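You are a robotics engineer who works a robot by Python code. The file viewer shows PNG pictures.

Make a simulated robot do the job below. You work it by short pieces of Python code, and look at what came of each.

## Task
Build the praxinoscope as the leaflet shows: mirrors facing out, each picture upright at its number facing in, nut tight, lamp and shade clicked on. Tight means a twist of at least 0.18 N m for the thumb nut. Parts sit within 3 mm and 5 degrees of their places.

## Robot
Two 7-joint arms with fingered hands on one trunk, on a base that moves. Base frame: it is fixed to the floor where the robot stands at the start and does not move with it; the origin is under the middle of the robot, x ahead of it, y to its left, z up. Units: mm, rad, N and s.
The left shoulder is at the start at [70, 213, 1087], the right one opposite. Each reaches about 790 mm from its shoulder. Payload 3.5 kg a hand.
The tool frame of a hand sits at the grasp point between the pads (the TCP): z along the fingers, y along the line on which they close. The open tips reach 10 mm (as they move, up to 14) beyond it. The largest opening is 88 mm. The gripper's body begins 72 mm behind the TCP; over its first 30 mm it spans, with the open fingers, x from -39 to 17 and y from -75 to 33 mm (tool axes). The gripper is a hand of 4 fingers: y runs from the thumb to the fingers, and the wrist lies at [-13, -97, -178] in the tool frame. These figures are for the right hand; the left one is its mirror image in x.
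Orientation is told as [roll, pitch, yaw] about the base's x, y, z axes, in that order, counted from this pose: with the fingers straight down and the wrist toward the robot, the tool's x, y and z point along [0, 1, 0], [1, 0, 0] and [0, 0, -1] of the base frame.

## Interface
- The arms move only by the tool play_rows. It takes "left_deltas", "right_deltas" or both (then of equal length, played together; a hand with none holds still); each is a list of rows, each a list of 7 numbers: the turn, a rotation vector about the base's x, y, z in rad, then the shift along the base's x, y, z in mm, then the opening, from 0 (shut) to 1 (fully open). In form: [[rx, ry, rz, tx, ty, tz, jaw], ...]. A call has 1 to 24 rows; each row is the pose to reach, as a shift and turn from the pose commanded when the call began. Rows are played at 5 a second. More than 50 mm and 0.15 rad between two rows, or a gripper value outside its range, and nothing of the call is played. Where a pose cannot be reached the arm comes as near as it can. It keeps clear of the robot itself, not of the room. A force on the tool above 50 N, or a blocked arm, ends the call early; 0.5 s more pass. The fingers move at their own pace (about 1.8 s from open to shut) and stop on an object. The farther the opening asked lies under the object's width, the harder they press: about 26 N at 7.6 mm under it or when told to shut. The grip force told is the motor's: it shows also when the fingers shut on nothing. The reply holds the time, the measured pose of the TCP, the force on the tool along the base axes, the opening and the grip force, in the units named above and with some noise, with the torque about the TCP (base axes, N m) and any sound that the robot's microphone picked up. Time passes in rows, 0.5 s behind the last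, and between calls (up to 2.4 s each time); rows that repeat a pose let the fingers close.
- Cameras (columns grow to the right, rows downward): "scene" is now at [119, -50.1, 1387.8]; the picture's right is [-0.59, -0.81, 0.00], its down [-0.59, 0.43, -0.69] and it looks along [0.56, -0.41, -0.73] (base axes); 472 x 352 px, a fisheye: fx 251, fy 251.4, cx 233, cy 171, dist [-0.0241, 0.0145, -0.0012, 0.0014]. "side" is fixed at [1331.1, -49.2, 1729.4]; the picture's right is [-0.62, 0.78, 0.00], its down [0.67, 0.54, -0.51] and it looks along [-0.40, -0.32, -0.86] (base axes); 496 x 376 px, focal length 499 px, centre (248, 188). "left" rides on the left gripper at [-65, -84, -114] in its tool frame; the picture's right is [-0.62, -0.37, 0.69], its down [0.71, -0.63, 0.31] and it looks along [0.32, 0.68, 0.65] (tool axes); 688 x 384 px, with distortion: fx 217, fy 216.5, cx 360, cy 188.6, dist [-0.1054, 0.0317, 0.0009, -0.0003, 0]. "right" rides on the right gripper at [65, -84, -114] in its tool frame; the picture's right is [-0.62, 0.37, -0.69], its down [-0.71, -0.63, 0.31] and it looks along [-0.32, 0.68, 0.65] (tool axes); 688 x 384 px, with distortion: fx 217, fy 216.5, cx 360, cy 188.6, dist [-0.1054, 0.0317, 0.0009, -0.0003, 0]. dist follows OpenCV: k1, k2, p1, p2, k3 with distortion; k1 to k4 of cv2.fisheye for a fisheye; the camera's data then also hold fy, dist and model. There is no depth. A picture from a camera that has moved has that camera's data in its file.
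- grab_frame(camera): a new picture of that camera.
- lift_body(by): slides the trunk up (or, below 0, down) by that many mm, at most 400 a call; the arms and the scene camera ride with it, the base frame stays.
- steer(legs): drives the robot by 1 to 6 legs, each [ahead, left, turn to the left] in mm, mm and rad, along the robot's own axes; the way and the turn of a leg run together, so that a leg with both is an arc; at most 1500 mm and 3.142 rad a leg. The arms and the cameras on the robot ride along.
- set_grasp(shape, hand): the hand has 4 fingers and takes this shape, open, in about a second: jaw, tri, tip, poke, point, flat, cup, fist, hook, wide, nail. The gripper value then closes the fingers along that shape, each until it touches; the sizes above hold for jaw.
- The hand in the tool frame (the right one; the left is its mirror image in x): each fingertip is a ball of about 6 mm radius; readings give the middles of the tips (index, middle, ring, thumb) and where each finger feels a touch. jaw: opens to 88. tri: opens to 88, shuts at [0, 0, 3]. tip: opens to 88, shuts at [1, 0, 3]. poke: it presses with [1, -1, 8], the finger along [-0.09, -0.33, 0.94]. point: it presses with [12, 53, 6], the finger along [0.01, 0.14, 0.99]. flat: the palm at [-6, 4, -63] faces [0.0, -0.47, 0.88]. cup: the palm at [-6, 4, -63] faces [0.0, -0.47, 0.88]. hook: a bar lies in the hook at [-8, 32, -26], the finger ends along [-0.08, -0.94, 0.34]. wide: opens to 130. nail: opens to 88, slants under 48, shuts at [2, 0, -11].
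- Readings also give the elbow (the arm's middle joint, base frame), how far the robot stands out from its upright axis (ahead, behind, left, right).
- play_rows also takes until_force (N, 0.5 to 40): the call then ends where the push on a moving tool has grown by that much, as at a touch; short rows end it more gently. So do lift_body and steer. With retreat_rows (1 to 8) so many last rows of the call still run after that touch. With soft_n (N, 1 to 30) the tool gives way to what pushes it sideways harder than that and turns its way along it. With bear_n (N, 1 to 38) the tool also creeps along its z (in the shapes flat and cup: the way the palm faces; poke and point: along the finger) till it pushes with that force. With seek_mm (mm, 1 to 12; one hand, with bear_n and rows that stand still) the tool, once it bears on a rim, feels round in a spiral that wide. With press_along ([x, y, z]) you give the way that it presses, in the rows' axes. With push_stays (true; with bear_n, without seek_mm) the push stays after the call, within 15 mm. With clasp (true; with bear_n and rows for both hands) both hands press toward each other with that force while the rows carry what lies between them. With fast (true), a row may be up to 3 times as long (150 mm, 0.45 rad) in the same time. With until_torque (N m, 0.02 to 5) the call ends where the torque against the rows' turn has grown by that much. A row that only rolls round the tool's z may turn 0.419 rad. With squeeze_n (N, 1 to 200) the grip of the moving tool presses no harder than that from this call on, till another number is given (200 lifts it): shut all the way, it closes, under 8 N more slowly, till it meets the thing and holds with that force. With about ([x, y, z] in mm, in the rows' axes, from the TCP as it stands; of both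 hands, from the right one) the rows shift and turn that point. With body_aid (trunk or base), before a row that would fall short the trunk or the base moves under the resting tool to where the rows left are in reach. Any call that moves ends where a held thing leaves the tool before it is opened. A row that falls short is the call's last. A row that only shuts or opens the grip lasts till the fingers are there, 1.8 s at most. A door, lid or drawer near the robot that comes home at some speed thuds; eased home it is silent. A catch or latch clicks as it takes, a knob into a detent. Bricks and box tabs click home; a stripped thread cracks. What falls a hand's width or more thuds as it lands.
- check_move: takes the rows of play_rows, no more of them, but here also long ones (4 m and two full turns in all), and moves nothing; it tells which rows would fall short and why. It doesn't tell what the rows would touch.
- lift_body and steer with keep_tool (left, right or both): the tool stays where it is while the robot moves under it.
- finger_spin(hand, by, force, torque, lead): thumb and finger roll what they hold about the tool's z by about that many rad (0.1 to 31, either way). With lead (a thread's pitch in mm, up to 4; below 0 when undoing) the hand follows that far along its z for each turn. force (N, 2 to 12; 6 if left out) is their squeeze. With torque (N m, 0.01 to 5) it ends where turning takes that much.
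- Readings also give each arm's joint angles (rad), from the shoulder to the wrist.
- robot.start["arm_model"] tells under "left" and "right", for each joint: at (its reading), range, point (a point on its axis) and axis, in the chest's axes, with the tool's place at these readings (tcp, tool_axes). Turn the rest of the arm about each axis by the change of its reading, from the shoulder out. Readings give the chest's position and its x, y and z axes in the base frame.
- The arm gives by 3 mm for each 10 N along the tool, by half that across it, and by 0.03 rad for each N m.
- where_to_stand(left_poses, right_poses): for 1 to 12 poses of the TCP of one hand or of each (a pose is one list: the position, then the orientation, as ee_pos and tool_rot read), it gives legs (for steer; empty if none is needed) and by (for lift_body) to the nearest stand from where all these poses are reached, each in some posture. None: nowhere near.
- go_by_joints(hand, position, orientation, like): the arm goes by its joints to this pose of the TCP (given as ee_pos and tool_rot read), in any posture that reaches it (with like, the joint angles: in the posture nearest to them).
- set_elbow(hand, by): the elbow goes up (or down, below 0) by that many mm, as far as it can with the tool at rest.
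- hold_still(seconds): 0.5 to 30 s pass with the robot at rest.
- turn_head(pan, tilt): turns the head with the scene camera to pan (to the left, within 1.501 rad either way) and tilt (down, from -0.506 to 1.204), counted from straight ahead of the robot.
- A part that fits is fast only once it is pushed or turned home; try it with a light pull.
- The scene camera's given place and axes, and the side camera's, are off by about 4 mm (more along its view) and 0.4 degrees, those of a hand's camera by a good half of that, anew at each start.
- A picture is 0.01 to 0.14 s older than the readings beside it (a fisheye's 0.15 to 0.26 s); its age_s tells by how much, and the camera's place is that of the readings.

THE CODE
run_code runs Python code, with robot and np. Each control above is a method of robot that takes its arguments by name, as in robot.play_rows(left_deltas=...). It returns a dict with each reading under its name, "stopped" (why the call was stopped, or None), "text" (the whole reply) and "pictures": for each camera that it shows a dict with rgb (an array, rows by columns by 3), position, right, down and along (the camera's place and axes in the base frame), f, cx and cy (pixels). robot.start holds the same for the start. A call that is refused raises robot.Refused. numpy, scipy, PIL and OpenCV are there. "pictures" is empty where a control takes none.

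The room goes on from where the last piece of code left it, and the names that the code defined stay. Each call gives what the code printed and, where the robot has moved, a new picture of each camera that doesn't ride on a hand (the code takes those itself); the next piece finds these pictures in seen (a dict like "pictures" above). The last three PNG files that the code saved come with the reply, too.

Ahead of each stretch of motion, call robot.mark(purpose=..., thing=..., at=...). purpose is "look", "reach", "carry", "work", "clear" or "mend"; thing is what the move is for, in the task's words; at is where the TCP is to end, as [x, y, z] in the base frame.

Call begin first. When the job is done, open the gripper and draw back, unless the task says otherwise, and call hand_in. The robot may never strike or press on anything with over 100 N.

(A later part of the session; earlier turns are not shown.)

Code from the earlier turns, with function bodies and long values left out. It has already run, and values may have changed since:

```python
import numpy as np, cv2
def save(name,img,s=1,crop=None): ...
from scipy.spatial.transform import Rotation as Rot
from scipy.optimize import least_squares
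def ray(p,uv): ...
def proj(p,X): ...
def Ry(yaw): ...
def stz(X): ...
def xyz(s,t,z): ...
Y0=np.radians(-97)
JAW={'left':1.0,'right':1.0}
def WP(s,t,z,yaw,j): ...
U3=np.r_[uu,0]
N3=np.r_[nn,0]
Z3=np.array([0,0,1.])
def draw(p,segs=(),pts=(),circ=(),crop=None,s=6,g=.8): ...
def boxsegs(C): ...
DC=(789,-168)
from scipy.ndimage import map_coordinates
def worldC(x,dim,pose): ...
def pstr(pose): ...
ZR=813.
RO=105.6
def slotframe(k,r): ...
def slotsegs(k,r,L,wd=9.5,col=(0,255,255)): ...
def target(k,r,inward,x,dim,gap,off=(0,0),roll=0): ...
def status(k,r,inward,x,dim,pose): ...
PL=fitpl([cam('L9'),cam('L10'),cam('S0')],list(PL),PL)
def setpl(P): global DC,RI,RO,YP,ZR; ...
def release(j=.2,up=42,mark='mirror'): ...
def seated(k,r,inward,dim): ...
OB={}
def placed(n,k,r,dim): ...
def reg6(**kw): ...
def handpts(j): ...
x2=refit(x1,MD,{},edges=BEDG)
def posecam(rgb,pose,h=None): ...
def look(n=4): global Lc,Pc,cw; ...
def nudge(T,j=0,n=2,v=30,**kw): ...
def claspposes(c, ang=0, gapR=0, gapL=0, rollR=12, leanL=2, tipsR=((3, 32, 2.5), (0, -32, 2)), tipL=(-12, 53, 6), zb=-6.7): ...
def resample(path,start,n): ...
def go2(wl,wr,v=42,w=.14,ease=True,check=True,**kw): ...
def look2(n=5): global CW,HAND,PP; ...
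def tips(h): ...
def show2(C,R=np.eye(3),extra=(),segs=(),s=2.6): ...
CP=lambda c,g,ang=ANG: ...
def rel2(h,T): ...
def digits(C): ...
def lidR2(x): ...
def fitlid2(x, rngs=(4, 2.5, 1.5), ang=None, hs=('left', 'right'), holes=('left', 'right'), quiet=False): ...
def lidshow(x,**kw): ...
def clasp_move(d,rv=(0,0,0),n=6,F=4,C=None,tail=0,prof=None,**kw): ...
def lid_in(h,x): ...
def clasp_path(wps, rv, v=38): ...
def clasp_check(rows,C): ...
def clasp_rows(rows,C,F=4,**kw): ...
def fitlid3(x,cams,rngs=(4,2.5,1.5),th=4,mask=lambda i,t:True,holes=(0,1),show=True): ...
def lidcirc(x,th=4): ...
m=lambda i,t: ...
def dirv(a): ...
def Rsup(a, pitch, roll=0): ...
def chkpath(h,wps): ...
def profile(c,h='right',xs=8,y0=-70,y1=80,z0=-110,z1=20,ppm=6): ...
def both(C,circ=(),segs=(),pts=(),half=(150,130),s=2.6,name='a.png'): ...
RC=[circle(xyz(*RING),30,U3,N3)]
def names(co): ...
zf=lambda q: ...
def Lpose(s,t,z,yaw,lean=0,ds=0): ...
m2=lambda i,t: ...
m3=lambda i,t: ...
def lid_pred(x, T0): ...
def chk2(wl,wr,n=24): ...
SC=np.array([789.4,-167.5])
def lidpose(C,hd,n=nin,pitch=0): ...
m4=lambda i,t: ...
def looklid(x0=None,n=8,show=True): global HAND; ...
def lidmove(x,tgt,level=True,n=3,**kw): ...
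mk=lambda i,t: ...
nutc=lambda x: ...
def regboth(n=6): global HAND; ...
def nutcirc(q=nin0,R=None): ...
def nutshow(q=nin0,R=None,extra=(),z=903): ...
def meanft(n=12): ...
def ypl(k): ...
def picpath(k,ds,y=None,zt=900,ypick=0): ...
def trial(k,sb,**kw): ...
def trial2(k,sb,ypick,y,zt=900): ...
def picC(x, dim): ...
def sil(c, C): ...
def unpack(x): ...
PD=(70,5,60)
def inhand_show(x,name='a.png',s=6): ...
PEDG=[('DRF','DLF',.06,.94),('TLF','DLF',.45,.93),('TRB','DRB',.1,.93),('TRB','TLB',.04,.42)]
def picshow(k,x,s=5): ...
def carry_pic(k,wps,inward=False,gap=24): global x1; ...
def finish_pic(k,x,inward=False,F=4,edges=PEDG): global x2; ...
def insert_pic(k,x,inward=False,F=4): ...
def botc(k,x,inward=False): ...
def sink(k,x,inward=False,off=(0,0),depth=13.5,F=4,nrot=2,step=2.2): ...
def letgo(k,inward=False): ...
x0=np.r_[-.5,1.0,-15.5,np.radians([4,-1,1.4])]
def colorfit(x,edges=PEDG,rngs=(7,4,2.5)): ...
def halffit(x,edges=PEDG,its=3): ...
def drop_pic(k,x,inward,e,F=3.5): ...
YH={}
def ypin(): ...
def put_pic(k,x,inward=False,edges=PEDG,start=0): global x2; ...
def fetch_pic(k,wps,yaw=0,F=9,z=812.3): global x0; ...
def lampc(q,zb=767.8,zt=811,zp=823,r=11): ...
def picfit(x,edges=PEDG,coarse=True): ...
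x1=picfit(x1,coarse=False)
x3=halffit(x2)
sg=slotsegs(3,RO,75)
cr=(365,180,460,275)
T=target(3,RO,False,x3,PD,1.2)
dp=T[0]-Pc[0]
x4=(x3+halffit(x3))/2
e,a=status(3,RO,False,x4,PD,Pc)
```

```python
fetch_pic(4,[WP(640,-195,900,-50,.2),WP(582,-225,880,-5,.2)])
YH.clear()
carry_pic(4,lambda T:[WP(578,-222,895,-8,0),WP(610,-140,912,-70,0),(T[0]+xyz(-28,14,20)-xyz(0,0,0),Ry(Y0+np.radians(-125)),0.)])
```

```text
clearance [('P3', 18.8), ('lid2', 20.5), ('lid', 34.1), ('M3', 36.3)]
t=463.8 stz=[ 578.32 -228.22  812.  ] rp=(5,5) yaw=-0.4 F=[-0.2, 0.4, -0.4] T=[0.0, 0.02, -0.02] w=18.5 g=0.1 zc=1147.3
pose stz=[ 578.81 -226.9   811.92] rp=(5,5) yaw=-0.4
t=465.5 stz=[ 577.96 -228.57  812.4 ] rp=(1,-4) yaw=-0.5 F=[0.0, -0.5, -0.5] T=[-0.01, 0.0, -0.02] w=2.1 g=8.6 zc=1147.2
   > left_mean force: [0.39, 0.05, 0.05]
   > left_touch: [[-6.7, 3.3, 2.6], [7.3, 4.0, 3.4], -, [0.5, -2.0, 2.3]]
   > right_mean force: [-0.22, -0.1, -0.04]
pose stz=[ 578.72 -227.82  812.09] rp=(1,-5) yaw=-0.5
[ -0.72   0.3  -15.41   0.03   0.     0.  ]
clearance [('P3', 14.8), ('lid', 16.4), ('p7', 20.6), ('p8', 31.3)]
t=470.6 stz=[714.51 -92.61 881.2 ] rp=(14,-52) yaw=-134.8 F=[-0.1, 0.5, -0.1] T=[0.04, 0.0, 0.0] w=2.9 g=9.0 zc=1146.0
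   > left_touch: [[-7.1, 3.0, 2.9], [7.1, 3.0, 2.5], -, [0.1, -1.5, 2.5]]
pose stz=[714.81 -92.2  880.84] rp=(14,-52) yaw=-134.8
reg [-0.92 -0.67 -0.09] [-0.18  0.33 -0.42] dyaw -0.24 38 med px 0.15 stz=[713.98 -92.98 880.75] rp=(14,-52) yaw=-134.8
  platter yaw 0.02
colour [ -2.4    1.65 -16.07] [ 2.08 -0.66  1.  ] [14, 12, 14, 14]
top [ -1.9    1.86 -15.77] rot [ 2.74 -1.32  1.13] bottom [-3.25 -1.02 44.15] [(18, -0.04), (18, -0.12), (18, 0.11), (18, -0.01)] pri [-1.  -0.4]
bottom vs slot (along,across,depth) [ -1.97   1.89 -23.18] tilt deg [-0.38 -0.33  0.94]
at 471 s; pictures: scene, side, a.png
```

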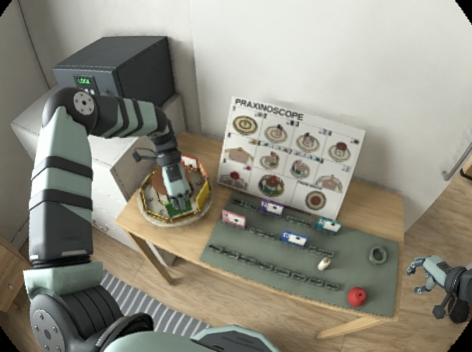

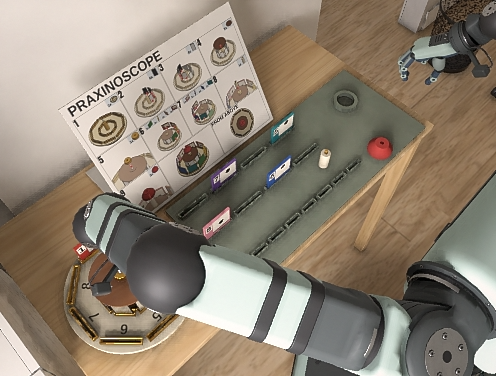

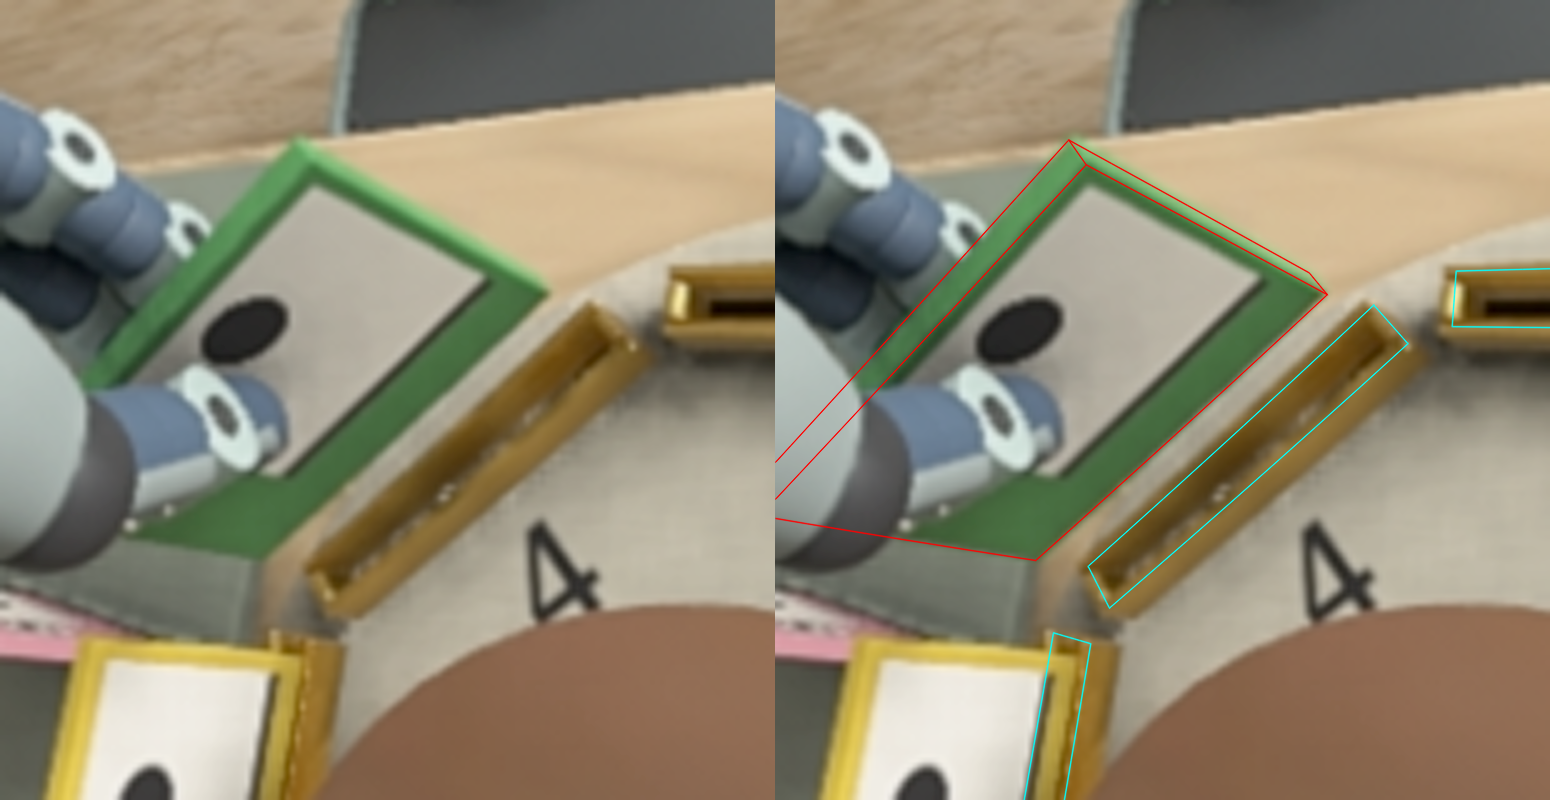

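```python
def rimbox(k,w=12.3,L=77.5,zs=(0,-10)):
    c,o=slotframe(k,RO);a=np.cross(o,Z3);sg=[]
    for z in zs:
        P=[c+z*Z3+i*w/2*o+j*L/2*a for i,j in((1,1),(1,-1),(-1,-1),(-1,1))];sg+=[(P[i],P[(i+1)%4],(0,255,255)) for i in range(4)]
    return sg
def endshow(k,x=None,name='a.png'):
    c,o=slotframe(k,RO);a=np.cross(o,Z3);rows=[[],[]]
    sg=sum([rimbox(j)+rimbox(j,7.3,72.5,(0,)) for j in((k-2)%8+1,k,k%8+1)],[])+(boxsegs(worldC(x,PD,Pc)) if x is not None else[])
    for j in(-1,1):
        u_,v_=np.round(proj(cw,c+j*38*a)).astype(int);cr=(u_-20,v_-17,u_+20,v_+17)
        rows[0].append(draw(cw,crop=cr,s=16));rows[1].append(draw(cw,sg,crop=cr,s=16))
    save(name,np.vstack([np.hstack(r) for r in rows]))
endshow(4)
```

```text
at 471 s; pictures: a.png
```

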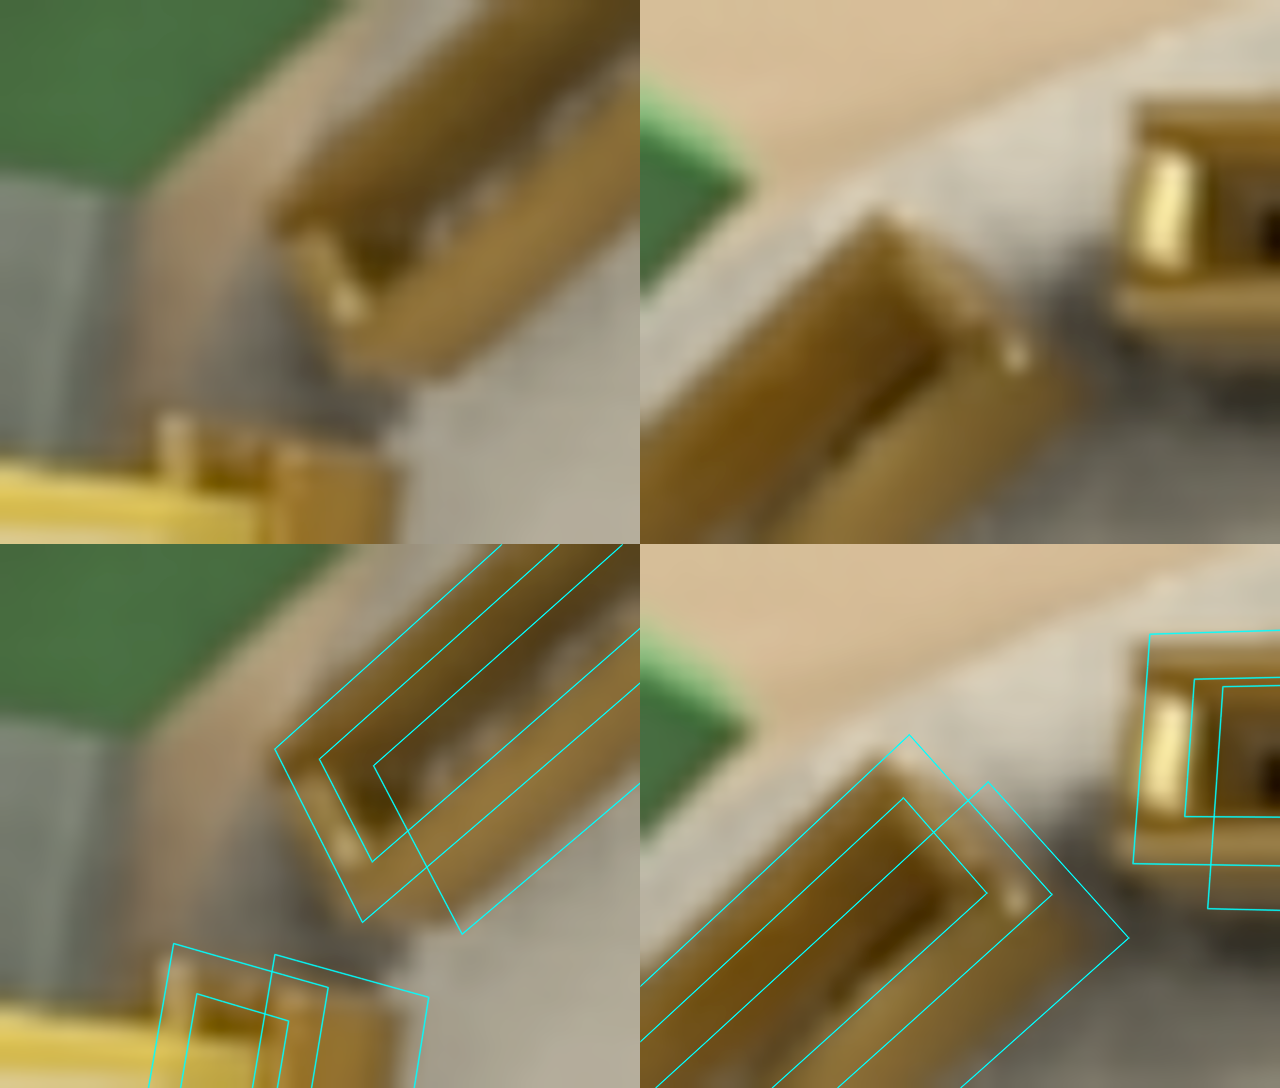

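```python
RB=[11.8,76.4]
def rimC(k,yaw,w,L):
    a=np.radians(45*(k-1)-yaw);o=-np.sin(a)*U3-np.cos(a)*N3;c=xyz(*DC,ZR)+RO*o;R=np.array([np.cross(o,-Z3),o,-Z3]).T
    return worldC(np.zeros(6),(L,w,10),(c,R))
def sil2(c,C):
    o=c['position'];cen=np.mean(list(C.values()),0)
    def vis(ch):
        m_=np.mean([v for k,v in C.items() if ch in k],0);return (o-m_)@(m_-cen)>0
    V={ch:vis(ch) for ch in'TDRLFB'};E=sil(c,C)
    for a in'TD':
        for b in'RL':
            if V[a]!=V[b]:E.append((a+b+'F',a+b+'B'))
    return E
def hidden(c,P,x):
    o=c['position'];Q=P+(o-P)*np.linspace(.01,.7,70)[:,None]
    for n,(cc,Rb,h) in OB.items():
        if n[0] in'PM' and (np.abs((Q-cc)@Rb)<h+2.2).all(1).any():return True
    q=stz(Q);
    if ((np.linalg.norm(q[:,:2]-SC,axis=1)<63)&(np.abs(q[:,2]-868)<4.5)).any():return True
    Qt=(Q-Pc[0])@Pc[1]
    if x is not None and (np.abs((Qt-x[:3])@Rot.from_rotvec(x[3:6]).as_matrix()-[0,0,30])<np.array([37,4.5,32])).all(1).any():return True
    return any((np.linalg.norm(Qt-np.array(a),axis=1)<b+3).any() for a,b in handpts(JAW['left'])[:9])
def halfpt(img,u,d,nr,hw=1.8):
    o=np.arange(-hw,hw+.01,.1);q=u+o[:,None]*nr;pr=np.stack([map_coordinates(img[...,k],[q[:,1],q[:,0]],order=1) for k in range(3)],1)
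    v=pr[0]-pr[-1]
    if np.linalg.norm(v)<28:return
    br=lambda p:(p[0]-p[2])/(p.sum()+30)
    if br(pr[0])-br(pr[-1])<.04:return
    w=(pr-pr[-1])@v/(v@v);return u+nr*(o[0]+np.clip(w,0,1)[1:-1].sum()*.1+.05)
def reg7(x=None,free=False,sp=1.0,sr=.0015,its=4):
    global Pc,cw
    P0=Pc;z=np.r_[np.zeros(7),RB];img=Lc['rgb'].astype(np.float32)
    ps=lambda z:(P0[0]+z[:3],Rot.from_rotvec(z[3:6]).as_matrix()@P0[1]);cand=None
    for it in range(its):
        c=posecam(Lc['rgb'],ps(z));E=[]
        if cand is None:
            cand=[]
            for k in range(1,9):
                C=rimC(k,PL['yaw'],*RB)
                for a,b in sil2(c,C):
                    n=int(np.linalg.norm(C[a]-C[b])/2.2);fs=[]
                    for f in np.linspace(.2,.8,4) if n<6 else np.linspace(.05,.95,14):
                        P=C[a]+f*(C[b]-C[a]);u=proj(c,P)
                        if (P-c['position'])@c['along']/np.linalg.norm(P-c['position'])>.6 and 5<u[0]<682 and 5<u[1]<378 and not hidden(c,P,x):fs.append(f)
                    if fs:cand.append((k,a,b,fs))
        for k,a,b,fs in cand:
            C=rimC(k,PL['yaw']+z[6],*z[7:]);cen=proj(c,np.mean(list(C.values()),0));pts=[]
            for f in fs:
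                P=C[a]+f*(C[b]-C[a]);u=proj(c,P);d=proj(c,P+.02*(C[b]-C[a]))-u;d/=np.linalg.norm(d);nr=np.array([-d[1],d[0]]);nr*=np.sign(nr@(u-cen))
                q=halfpt(img,u,d,nr,2.6 if it==0 else 1.8)
                if q is not None:pts.append(q)
            if pts:E.append((k,a,b,np.atleast_2d(ray(c,np.array(pts)))@RC(c).T))
        def f(z):
            c=posecam(None,ps(z));R=RC(c);o=c['position'];Cs={k:rimC(k,PL['yaw']+z[6],*z[7:]) for k in set(e[0] for e in E)};r=[]
            for k,a,b,d in E:
                n=np.cross(Cs[k][a]-o,Cs[k][b]-o);r.append(d@R@n/np.linalg.norm(n)*217)
            r=np.concatenate(r)/.4;return np.r_[np.sign(r)*np.sqrt(np.log1p(r*r))*.6,z[:3]/sp,z[3:6]/sr,z[6]/2,(z[7:]-RB)/(2 if free else .25)]
        s=least_squares(f,z,x_scale=[1,1,1,.002,.002,.002,.3,1,1]);z=s.x
    Pc=ps(z);cw=posecam(Lc['rgb'],Pc);PL['yaw']+=z[6];setpl(PL)
    print('reg7',z[:3],z[3:6]*1e3,'yaw',round(PL['yaw'],2),z[7:],len(s.fun),'med',(np.median(np.abs(s.fun[:-9]))/.6*.4).round(2),pstr(Pc));return z
look(6);reg7(x1,free=True);status(4,RO,False,x1,PD,Pc);endshow(4)
```

```text
pose stz=[714.81 -92.2  880.84] rp=(14,-52) yaw=-134.8
reg7 [-0.2  -0.49 -0.55] [-0.12  0.06 -0.11] yaw 0.17 [11.69 76.25] 116 med 0.12 stz=[714.67 -92.71 880.29] rp=(14,-52) yaw=-134.8
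bottom vs slot (along,across,depth) [ -2.95   1.58 -22.72] tilt deg [-0.37 -0.34  1.08]
at 471 s; pictures: a.png
```

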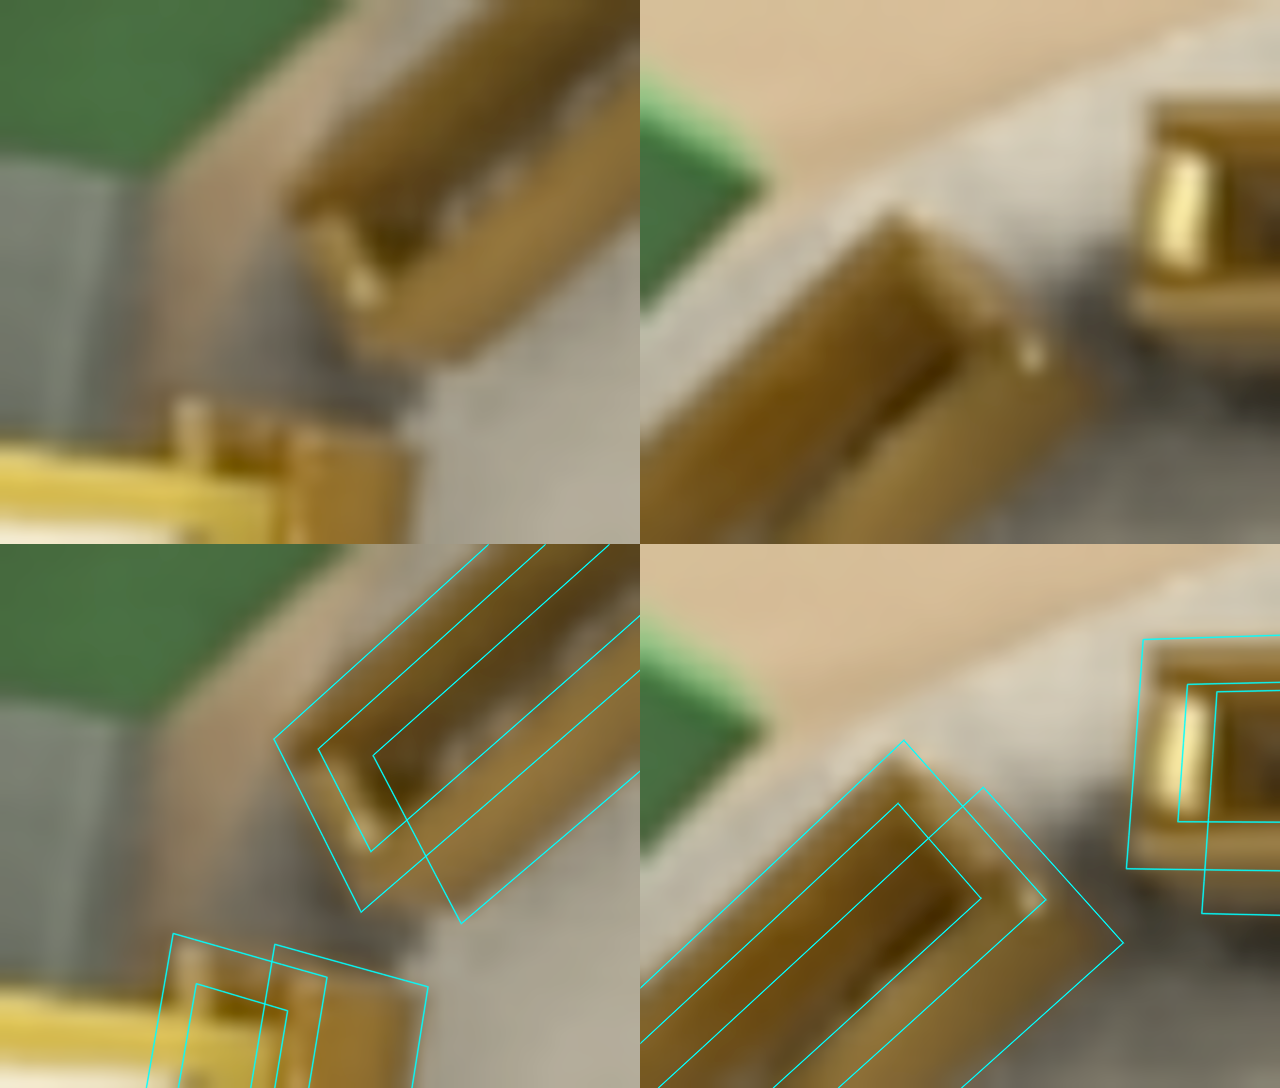

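```python
import inspect
reg6_old=reg6
HELD=[x1]
def reg6():
    return reg7(HELD[0])
def letgo(k,inward=False):
    release(mark='picture %d'%k);placed('P%d'%k,k,RO,PD);look();reg6()
    cr=(330,150,490,310);save('a.png',np.hstack([draw(cw,crop=cr,s=4.8),draw(cw,boxsegs(seated(k,RO,inward,PD)),crop=cr,s=4.8)]))
robot.mark(purpose='carry',thing='picture 4',at=list(map(float,target(4,RO,False,x1,PD,-10)[0])))
ok=put_pic(4,x1);print(ok)
```

```text
t=471.4 stz=[712.25 -94.7  865.9 ] rp=(22,-50) yaw=-133.8 F=[0.1, -0.1, 0.2] T=[-0.01, -0.01, -0.03] w=2.9 g=8.1 zc=1146.0
   > left_touch: [[-6.7, 2.9, 3.4], [7.3, 3.4, 2.9], -, [-0.2, -2.1, 2.4]]
pose stz=[712.74 -94.23 865.15] rp=(22,-50) yaw=-133.8
reg7 [ 0.49 -1.23 -0.17] [-0.21 -0.04 -0.1 ] yaw 0.22 [11.6 76.4] 94 med 0.1 stz=[713.38 -95.39 864.98] rp=(22,-50) yaw=-133.8
colour [ -2.26   1.77 -15.94] [ 2.34 -1.04  0.99] [14, 12, 14, 14]
top [ -1.91   2.   -15.71] rot [ 3.13 -1.38  1.39] bottom [-3.32 -1.29 44.19] [(18, -0.05), (16, -0.1), (18, 0.05), (18, 0.01)] pri [-1.  -0.3]
bottom vs slot (along,across,depth) [ 0.15  0.57 -7.39] tilt deg [-0.27  0.12  0.1 ]
bottom vs slot (along,across,depth) [ 0.04  0.33 -7.32] tilt deg [ 0.09 -0.02  0.29]
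bottom vs slot (along,across,depth) [ 0.1   0.45 -7.35] tilt deg [-0.09  0.05  0.19]
t=471.9 stz=[712.87 -94.83 859.7 ] rp=(23,-49) yaw=-133.7 F=[0.9, -0.8, -0.6] T=[-0.03, 0.01, 0.0] w=2.9 g=9.0 zc=1148.9
   > left_touch: [[-7.4, 3.2, 2.6], [7.0, 3.1, 3.2], -, [0.4, -2.6, 1.4]]
pose stz=[713.3  -94.73 859.86] rp=(22,-49) yaw=-133.8
reg7 [ 0.45 -1.33 -0.52] [-0.22  0.01 -0.12] yaw 0.27 [11.68 76.38] 92 med 0.09 stz=[713.91 -95.99 859.33] rp=(22,-49) yaw=-133.8
bottom vs slot (along,across,depth) [ 0.08 -0.37 -1.7 ] tilt deg [-0.06  0.09  0.22]
STOPPED: stopped in row 7 (left hand): the force on the tool changed by as much as was asked; the commanded pose now lies on the row's line, as far along as the tool got
t=474.0 stz=[712.67 -95.66 848.4 ] rp=(23,-49) yaw=-133.7 F=[-0.4, -1.6, 0.2] T=[-0.01, 0.01, 0.02] w=3.0 g=9.7 zc=1146.3
   > left_touch: [[-6.7, 3.0, 3.0], [7.8, 3.4, 3.3], -, [-0.2, -2.9, 1.2]]
   > stopped in row 7 (left hand): the force on the tool changed by as much as was asked; the commanded pose now lies on the row's line, as far along as the tool got
pose stz=[713.66 -95.74 848.63] rp=(23,-49) yaw=-133.8
reg7 [ 0.01 -0.56 -1.07] [-0.07  0.07 -0.08] yaw 0.26 [11.77 76.39] 89 med 0.09 stz=[713.74 -96.29 847.56] rp=(24,-49) yaw=-133.8
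bottom vs slot (along,across,depth) [ 0.48 -0.49 10.08] tilt deg [-0.03  0.15  0.2 ]
top [ -1.98   1.38 -15.96] rot [ 2.49 -2.07  2.63] bottom [-4.09 -1.27 43.94] [(18, -0.02), (18, -0.0), (18, -0.01)] pri [-0.5 -0.5]
t=476.5 stz=[714.18 -95.68 889.6 ] rp=(23,-49) yaw=-133.7 F=[-1.4, -0.1, -0.3] T=[0.0, 0.03, 0.02] w=17.8 g=0.1 zc=1146.3
pose stz=[714.61 -94.85 889.32] rp=(22,-49) yaw=-133.8
reg7 [-0.48 -0.91 -0.51] [-0.2   0.09 -0.22] yaw 0.18 [11.57 76.42] 99 med 0.1 stz=[714.25 -95.81 888.81] rp=(22,-49) yaw=-133.8
True
at 477 s; pictures: scene, side, a.png
```

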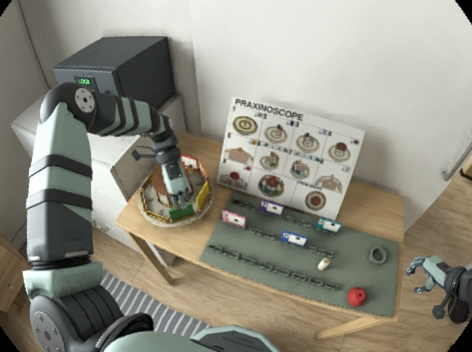

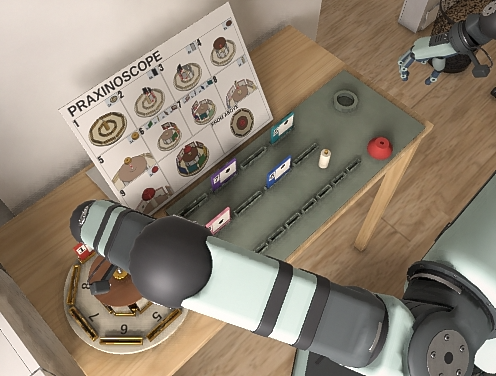

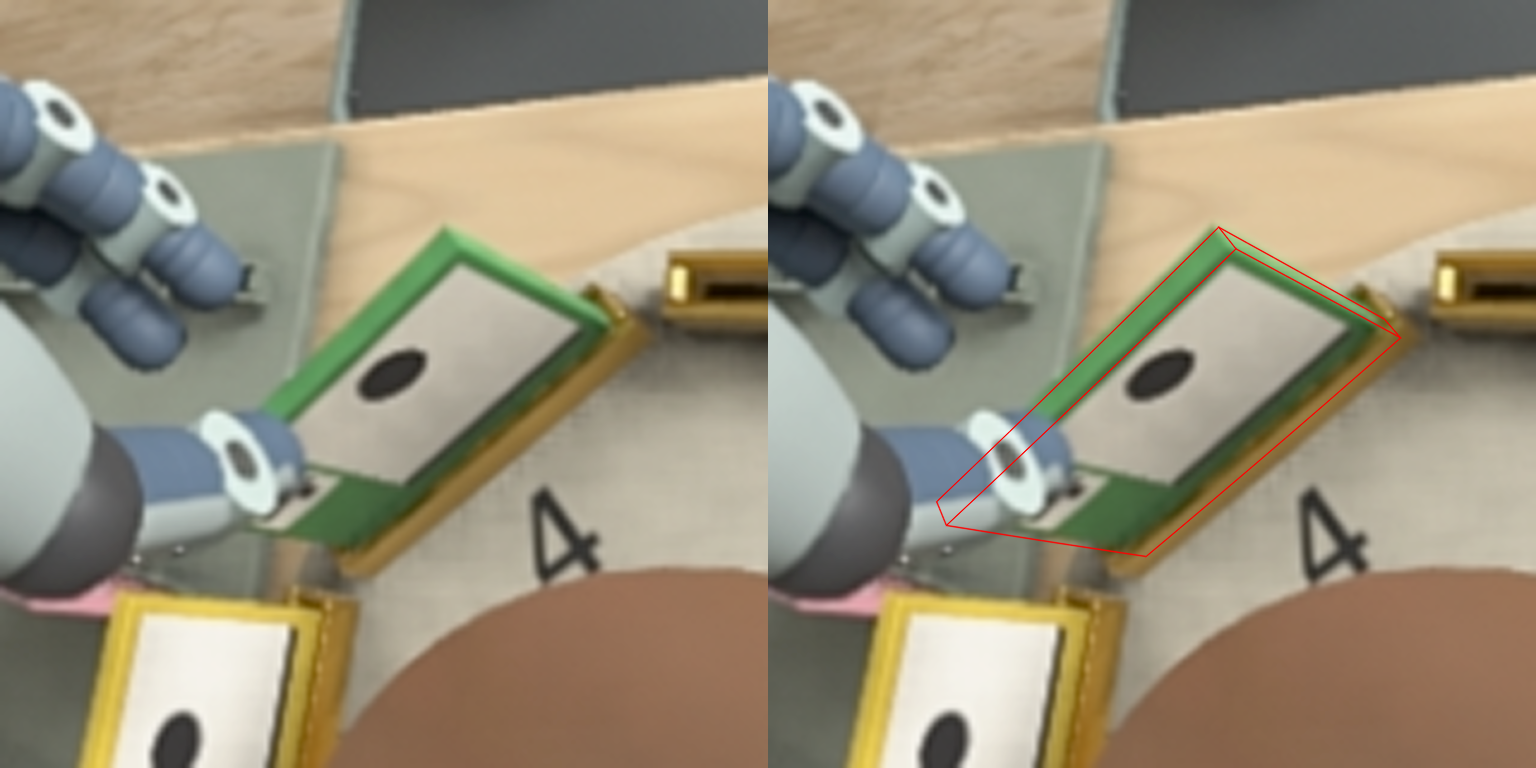

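```python
print(list(OB))
fetch_pic(5,[WP(630,-115,902,-105,.2),WP(450,-175,895,-45,.2),WP(308,-222,878,-3,.2)])
save('a.png',draw(cw,crop=(300,120,520,330),s=4))
```

```text
['p7', 'p5', 'p8', 'p6', 'screw', 'col', 'lamp', 'shade', 'leaf', 'M3', 'M4', 'M2', 'M1', 'M8', 'dresser', 'safe', 'M7', 'M6', 'M5', 'lid', 'lid2', 'nut', 'P1', 'P2', 'lpin', 'P3', 'P4']
clearance [('lid', 15.2), ('P4', 19.5), ('P3', 28.8), ('M4', 35.2)]
t=481.6 stz=[ 301.28 -224.26  812.3 ] rp=(1,-2) yaw=-0.3 F=[0.2, 0.2, -0.2] T=[0.02, -0.01, 0.03] w=17.8 g=0.1 zc=1150.6
pose stz=[ 301.57 -223.82  812.07] rp=(2,-2) yaw=-0.4
t=483.9 stz=[ 301.53 -224.73  812.3 ] rp=(-1,7) yaw=-0.4 F=[0.4, 0.0, 0.1] T=[0.0, 0.01, 0.03] w=6.4 g=9.4 zc=1150.6
   > left_mean force: [0.0, 0.17, 0.04]
   > left_touch: [[-7.7, 2.4, 2.1], [7.2, 3.1, 2.4], -, [0.0, -2.3, 0.8]]
   > right_mean force: [0.07, 0.12, 0.36]
pose stz=[ 301.94 -224.88  811.92] rp=(-1,7) yaw=-0.5
[ -0.15   0.3  -15.58   0.03   0.     0.  ]
at 484 s; pictures: scene, side, a.png
```

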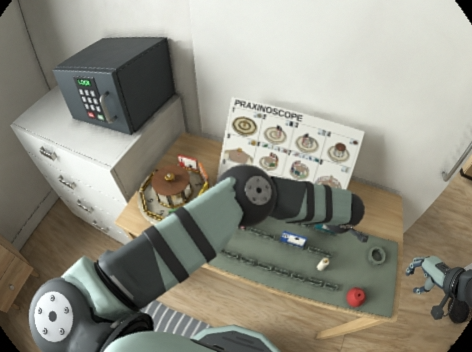

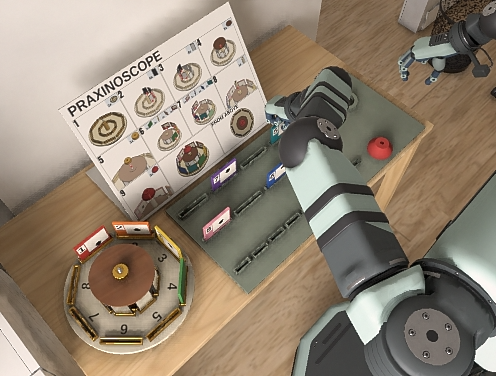

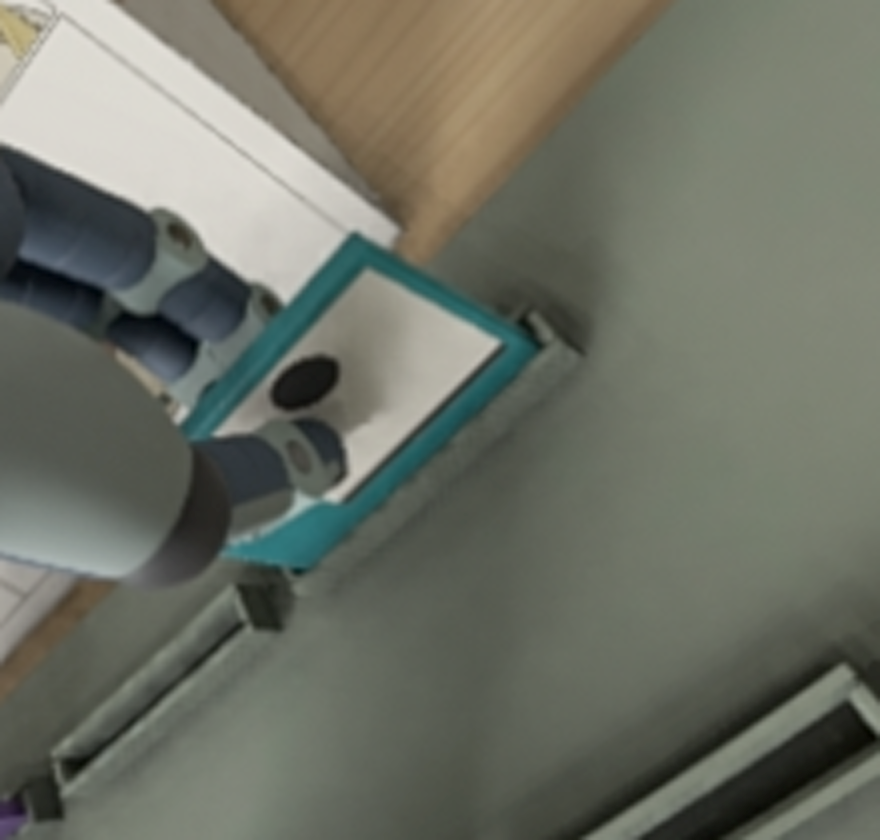

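```python
HELD[0]=x0
carry_pic(5,lambda T:[WP(310,-220,892,-8,0),WP(480,-150,905,-75,0),WP(680,-55,915,-148,0),(T[0]+xyz(-25,10,16)-xyz(0,0,0),Ry(Y0+np.radians(-174)),0.)])
HELD[0]=x1
```

```text
clearance [('P4', 3.4), ('lid2', 23.0), ('p6', 27.3), ('p8', 34.7)]
t=490.4 stz=[788.07 -61.52 883.5 ] rp=(15,-61) yaw=179.8 F=[-0.1, 0.2, -0.1] T=[-0.03, -0.01, 0.0] w=4.7 g=8.9 zc=1147.1
   > left_touch: [[-5.8, 3.4, 2.9], [7.4, 3.1, 2.0], -, [0.3, -1.8, 2.3]]
pose stz=[788.82 -61.69 883.46] rp=(15,-60) yaw=179.8
reg7 [ 0.72 -1.09 -1.15] [-0.29 -0.18  0.21] yaw -0.28 [11.6  76.28] 104 med 0.13 stz=[789.67 -62.68 882.31] rp=(14,-60) yaw=179.9
colour [ -1.59   2.   -16.18] [3.54 0.55 1.48] [14, 11, 14, 14]
top [ -0.21   2.23 -15.33] rot [ 4.6  -0.5   1.73] bottom [-0.66 -2.59 44.47] [(18, -0.03), (14, -0.15), (18, 0.15), (18, -0.0)] pri [-0.7  0. ]
bottom vs slot (along,across,depth) [  0.2   -0.43 -24.5 ] tilt deg [0.91 0.64 1.48]
at 490 s; pictures: scene, side, a.png
```

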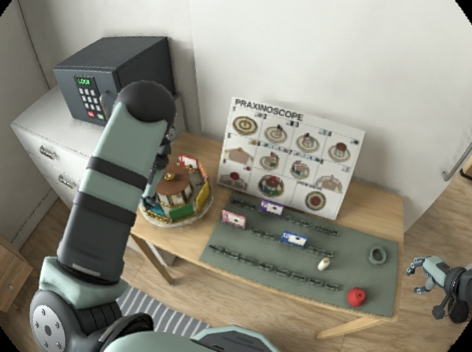

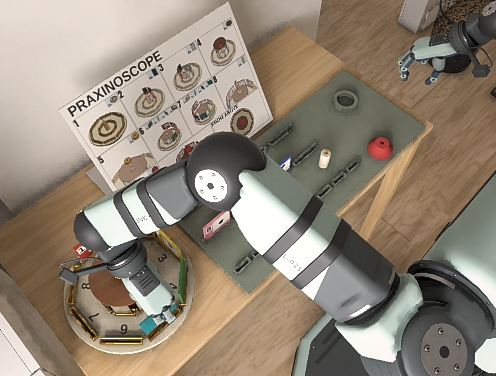

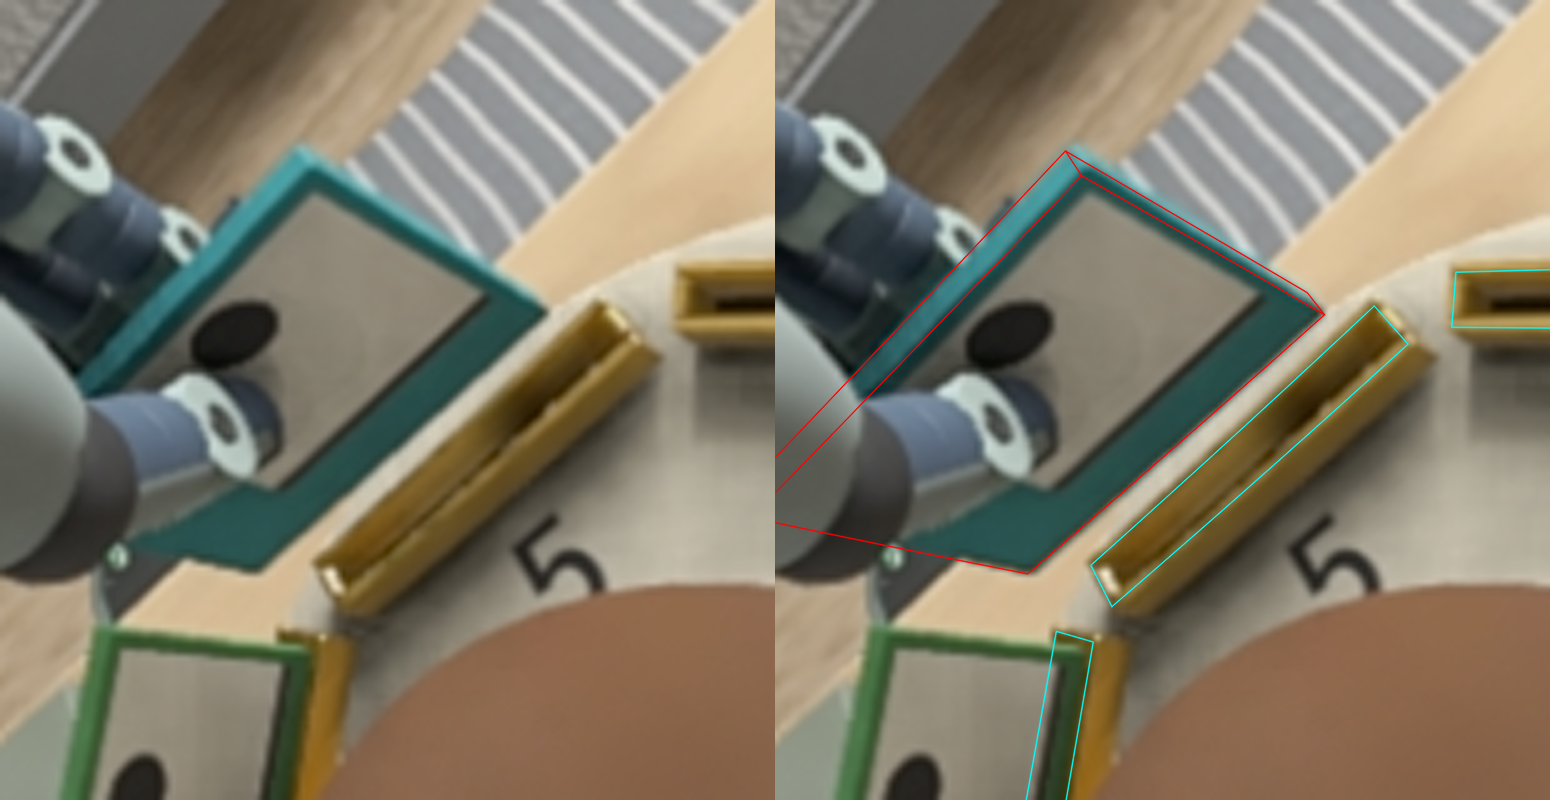

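```python
look(10);reg6();xh=halffit(x1,PEDG,5);status(5,RO,False,xh,PD,Pc);picshow(5,xh);print(PEDG)
```

```text
pose stz=[788.82 -61.69 883.46] rp=(15,-60) yaw=179.8
reg7 [ 0.72 -1.08 -1.12] [-0.3  -0.19  0.2 ] yaw -0.33 [11.62 76.28] 103 med 0.13 stz=[789.67 -62.67 882.34] rp=(14,-60) yaw=179.9
top [ -0.09   2.26 -15.32] rot [ 4.63 -0.49  1.82] bottom [-0.53 -2.59 44.48] [(18, -0.04), (14, -0.2), (18, 0.16), (18, 0.03)] pri [-0.7  0.1]
bottom vs slot (along,across,depth) [  0.5   -0.63 -24.32] tilt deg [1.2  0.39 1.58]
[('DRF', 'DLF', 0.06, 0.94), ('TLF', 'DLF', 0.45, 0.93), ('TRB', 'DRB', 0.1, 0.93), ('TRB', 'TLB', 0.04, 0.42)]
at 490 s; pictures: a.png
```

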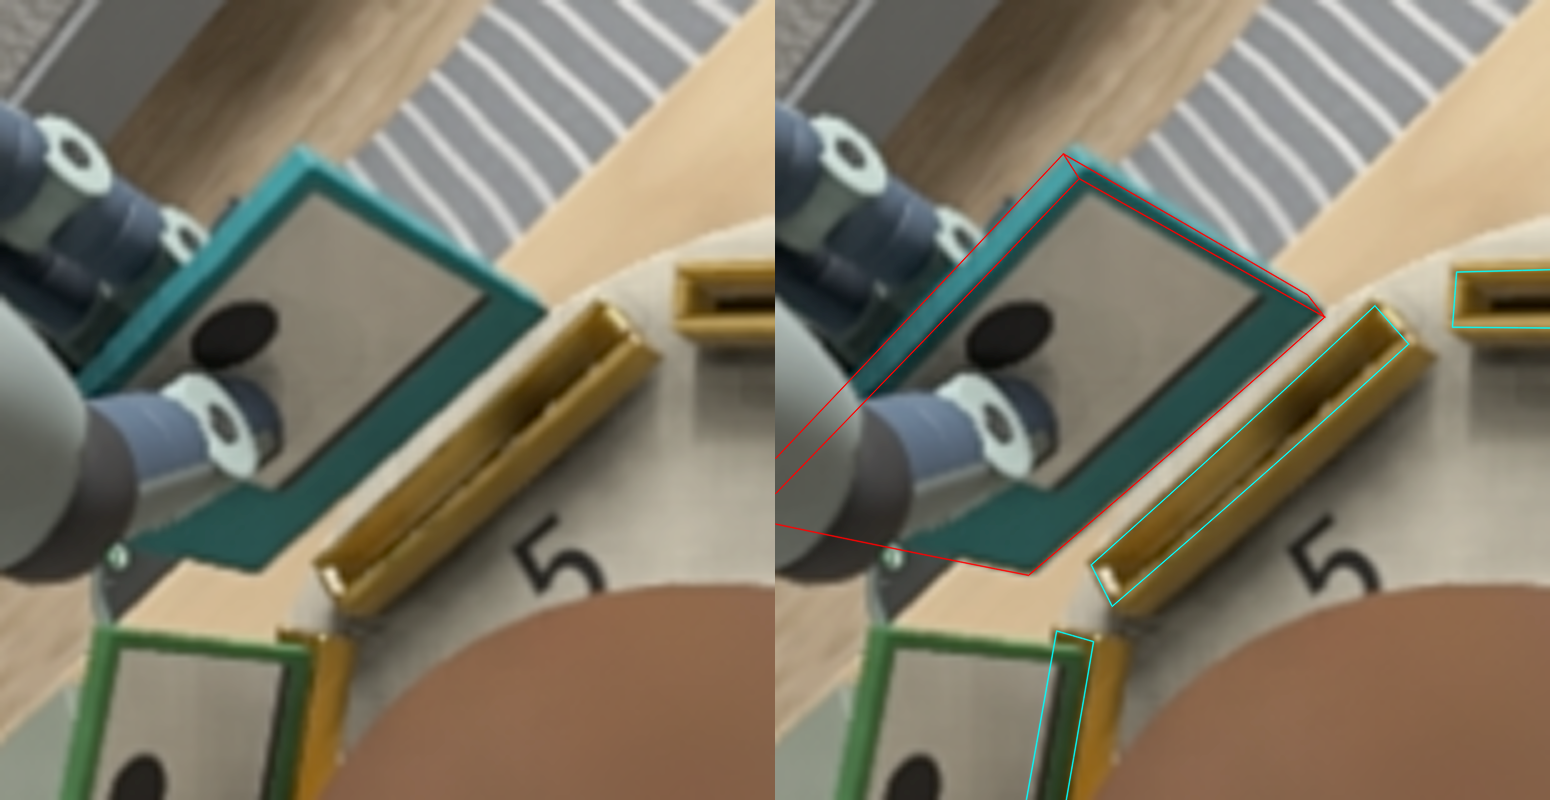

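```python
E5=[('DRF','DLF',.06,.94),('TLF','DLF',.45,.93),('TRF','DRF',.1,.93),('TRB','TLB',.04,.42)]
xa=halffit(np.r_[-2.2,1.9,-16,np.radians([3.5,0,1.2])],E5,5);status(5,RO,False,xa,PD,Pc)
xb=halffit(xa,PEDG,5);status(5,RO,False,xb,PD,Pc)
xc=halffit(xa,E5+[('TRB','DRB',.1,.93),('TRF','TLF',.04,.4)],5);status(5,RO,False,xc,PD,Pc)
picshow(5,xc)
```

```text
top [ -1.82   1.89 -15.57] rot [4.44 0.28 0.78] bottom [-1.49 -2.76 44.24] [(18, -0.02), (14, -0.07), (18, 0.03), (18, -0.01)] pri [-0.2 -0.1]
bottom vs slot (along,across,depth) [ -0.47  -0.81 -24.53] tilt deg [1.01 1.13 0.53]
top [ -0.15   2.22 -15.31] rot [ 4.59 -0.5   1.73] bottom [-0.6  -2.59 44.49] [(18, -0.04), (14, -0.19), (18, 0.15), (18, 0.0)] pri [-0.7  0.1]
bottom vs slot (along,across,depth) [  0.43  -0.63 -24.3 ] tilt deg [1.16 0.37 1.5 ]
top [ -1.32   2.29 -15.5 ] rot [ 4.83 -0.11  0.84] bottom [-1.4  -2.76 44.29] [(18, 0.01), (13, -0.1), (18, -0.18), (18, -0.23), (18, 0.6), (18, 0.2)] pri [-0.6 -0.1]
bottom vs slot (along,across,depth) [ -0.37  -0.81 -24.48] tilt deg [1.4  0.74 0.59]
at 490 s; pictures: a.png
```

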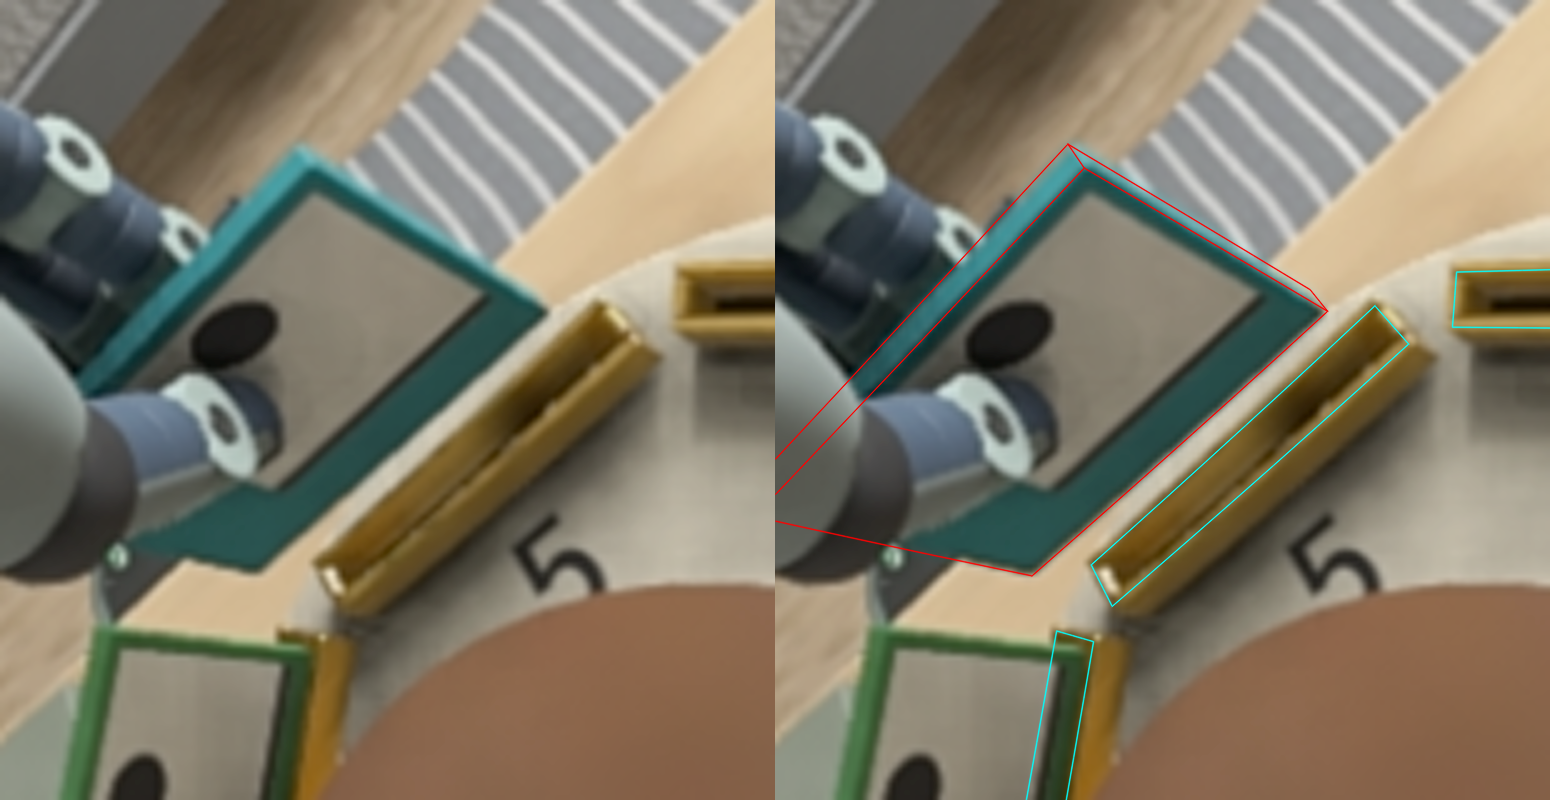

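```python
picfit_old=picfit
x1=.65*xa+.35*xc;HELD[0]=x1
picfit=lambda x,edges=PEDG,coarse=True: halffit(x,edges)
robot.mark(purpose='carry',thing='picture 5',at=list(map(float,target(5,RO,False,x1,PD,-10)[0])))
ok=put_pic(5,x1,False,E5);print(ok)
picfit=picfit_old
```

```text
t=491.2 stz=[786.23 -62.15 864.7 ] rp=(4,-85) yaw=-179.4 F=[0.8, 0.0, 0.4] T=[0.02, 0.0, -0.02] w=4.6 g=8.7 zc=1146.2
   > left_touch: [[-6.5, 3.0, 3.2], [8.6, 2.1, 2.4], -, [-0.2, -1.6, 2.4]]
pose stz=[786.78 -62.52 864.24] rp=(3,-84) yaw=-179.5
reg7 [ 0.32  0.04 -0.4 ] [-0.08 -0.01  0.06] yaw 0.11 [11.46 76.42] 94 med 0.14 stz=[787.09 -62.44 863.83] rp=(3,-83) yaw=-179.5
top [ -1.91   1.9  -15.58] rot [4.63 0.25 1.5 ] bottom [-1.58 -2.94 44.22] [(18, -0.0), (15, -0.02), (18, -0.05), (18, 0.02)] pri [-0.1 -0.2]
bottom vs slot (along,across,depth) [ 0.84  0.47 -6.03] tilt deg [-0.2   0.36  0.34]
bottom vs slot (along,across,depth) [ 0.71  0.29 -6.06] tilt deg [-0.15  0.49  1.03]
bottom vs slot (along,across,depth) [ 0.78  0.38 -6.04] tilt deg [-0.17  0.42  0.68]
t=491.8 stz=[787.62 -63.59 861.2 ] rp=(-10,-74) yaw=-178.4 F=[0.1, -1.0, 0.3] T=[-0.01, 0.03, 0.0] w=4.6 g=9.0 zc=1146.3
   > left_touch: [[-5.7, 3.1, 3.2], [8.4, 3.1, 2.6], -, [0.0, -3.0, 2.2]]
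pose stz=[787.76 -63.15 860.9 ] rp=(-10,-76) yaw=-178.4
reg7 [ 0.12  0.17 -0.7 ] [-0.06 -0.03  0.02] yaw 0.15 [11.44 76.48] 94 med 0.15 stz=[787.87 -62.97 860.2 ] rp=(-10,-76) yaw=-178.4
bottom vs slot (along,across,depth) [-0.63 -0.46 -2.42] tilt deg [ 0.26 -0.32 -0.27]
STOPPED: stopped in row 8 (left hand): the force on the tool changed by as much as was asked; the commanded pose now lies on the row's line, as far along as the tool got
t=493.9 stz=[787.14 -63.75 848.6 ] rp=(-8,-76) yaw=-178.5 F=[-0.4, 0.2, 1.7] T=[0.02, -0.02, -0.01] w=4.4 g=9.2 zc=1146.1
   > left_touch: [[-5.8, 3.3, 2.8], [7.8, 2.2, 3.1], -, [0.8, -2.5, 2.2]]
   > stopped in row 8 (left hand): the force on the tool changed by as much as was asked; the commanded pose now lies on the row's line, as far along as the tool got
pose stz=[787.57 -63.43 848.78] rp=(-8,-77) yaw=-178.5
reg7 [ 0.26  0.06 -0.79] [-0.11 -0.01  0.06] yaw 0.19 [11.48 76.5 ] 83 med 0.13 stz=[787.81 -63.34 848.  ] rp=(-9,-77) yaw=-178.5
bottom vs slot (along,across,depth) [-0.59 -0.78  9.78] tilt deg [ 0.2  -0.25 -0.15]
top [ -1.6    1.98 -15.5 ] rot [4.63 0.12 3.04] bottom [-1.35 -2.86 44.31] [(18, -0.06), (18, 0.06), (18, -0.02)] pri [-0.4 -0.1]
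t=496.3 stz=[788.35 -62.99 891.6 ] rp=(-10,-74) yaw=-178.5 F=[-0.7, 1.5, -0.5] T=[-0.03, 0.0, -0.01] w=19.4 g=0.1 zc=1146.1
pose stz=[788.43 -62.63 891.42] rp=(-10,-75) yaw=-178.5
reg7 [-0.39 -0.03 -1.4 ] [-0.05  0.11 -0.09] yaw 0.05 [11.43 76.39] 97 med 0.14 stz=[788.05 -62.71 890.03] rp=(-10,-75) yaw=-178.5
True
at 496 s; pictures: scene, side, a.png
```

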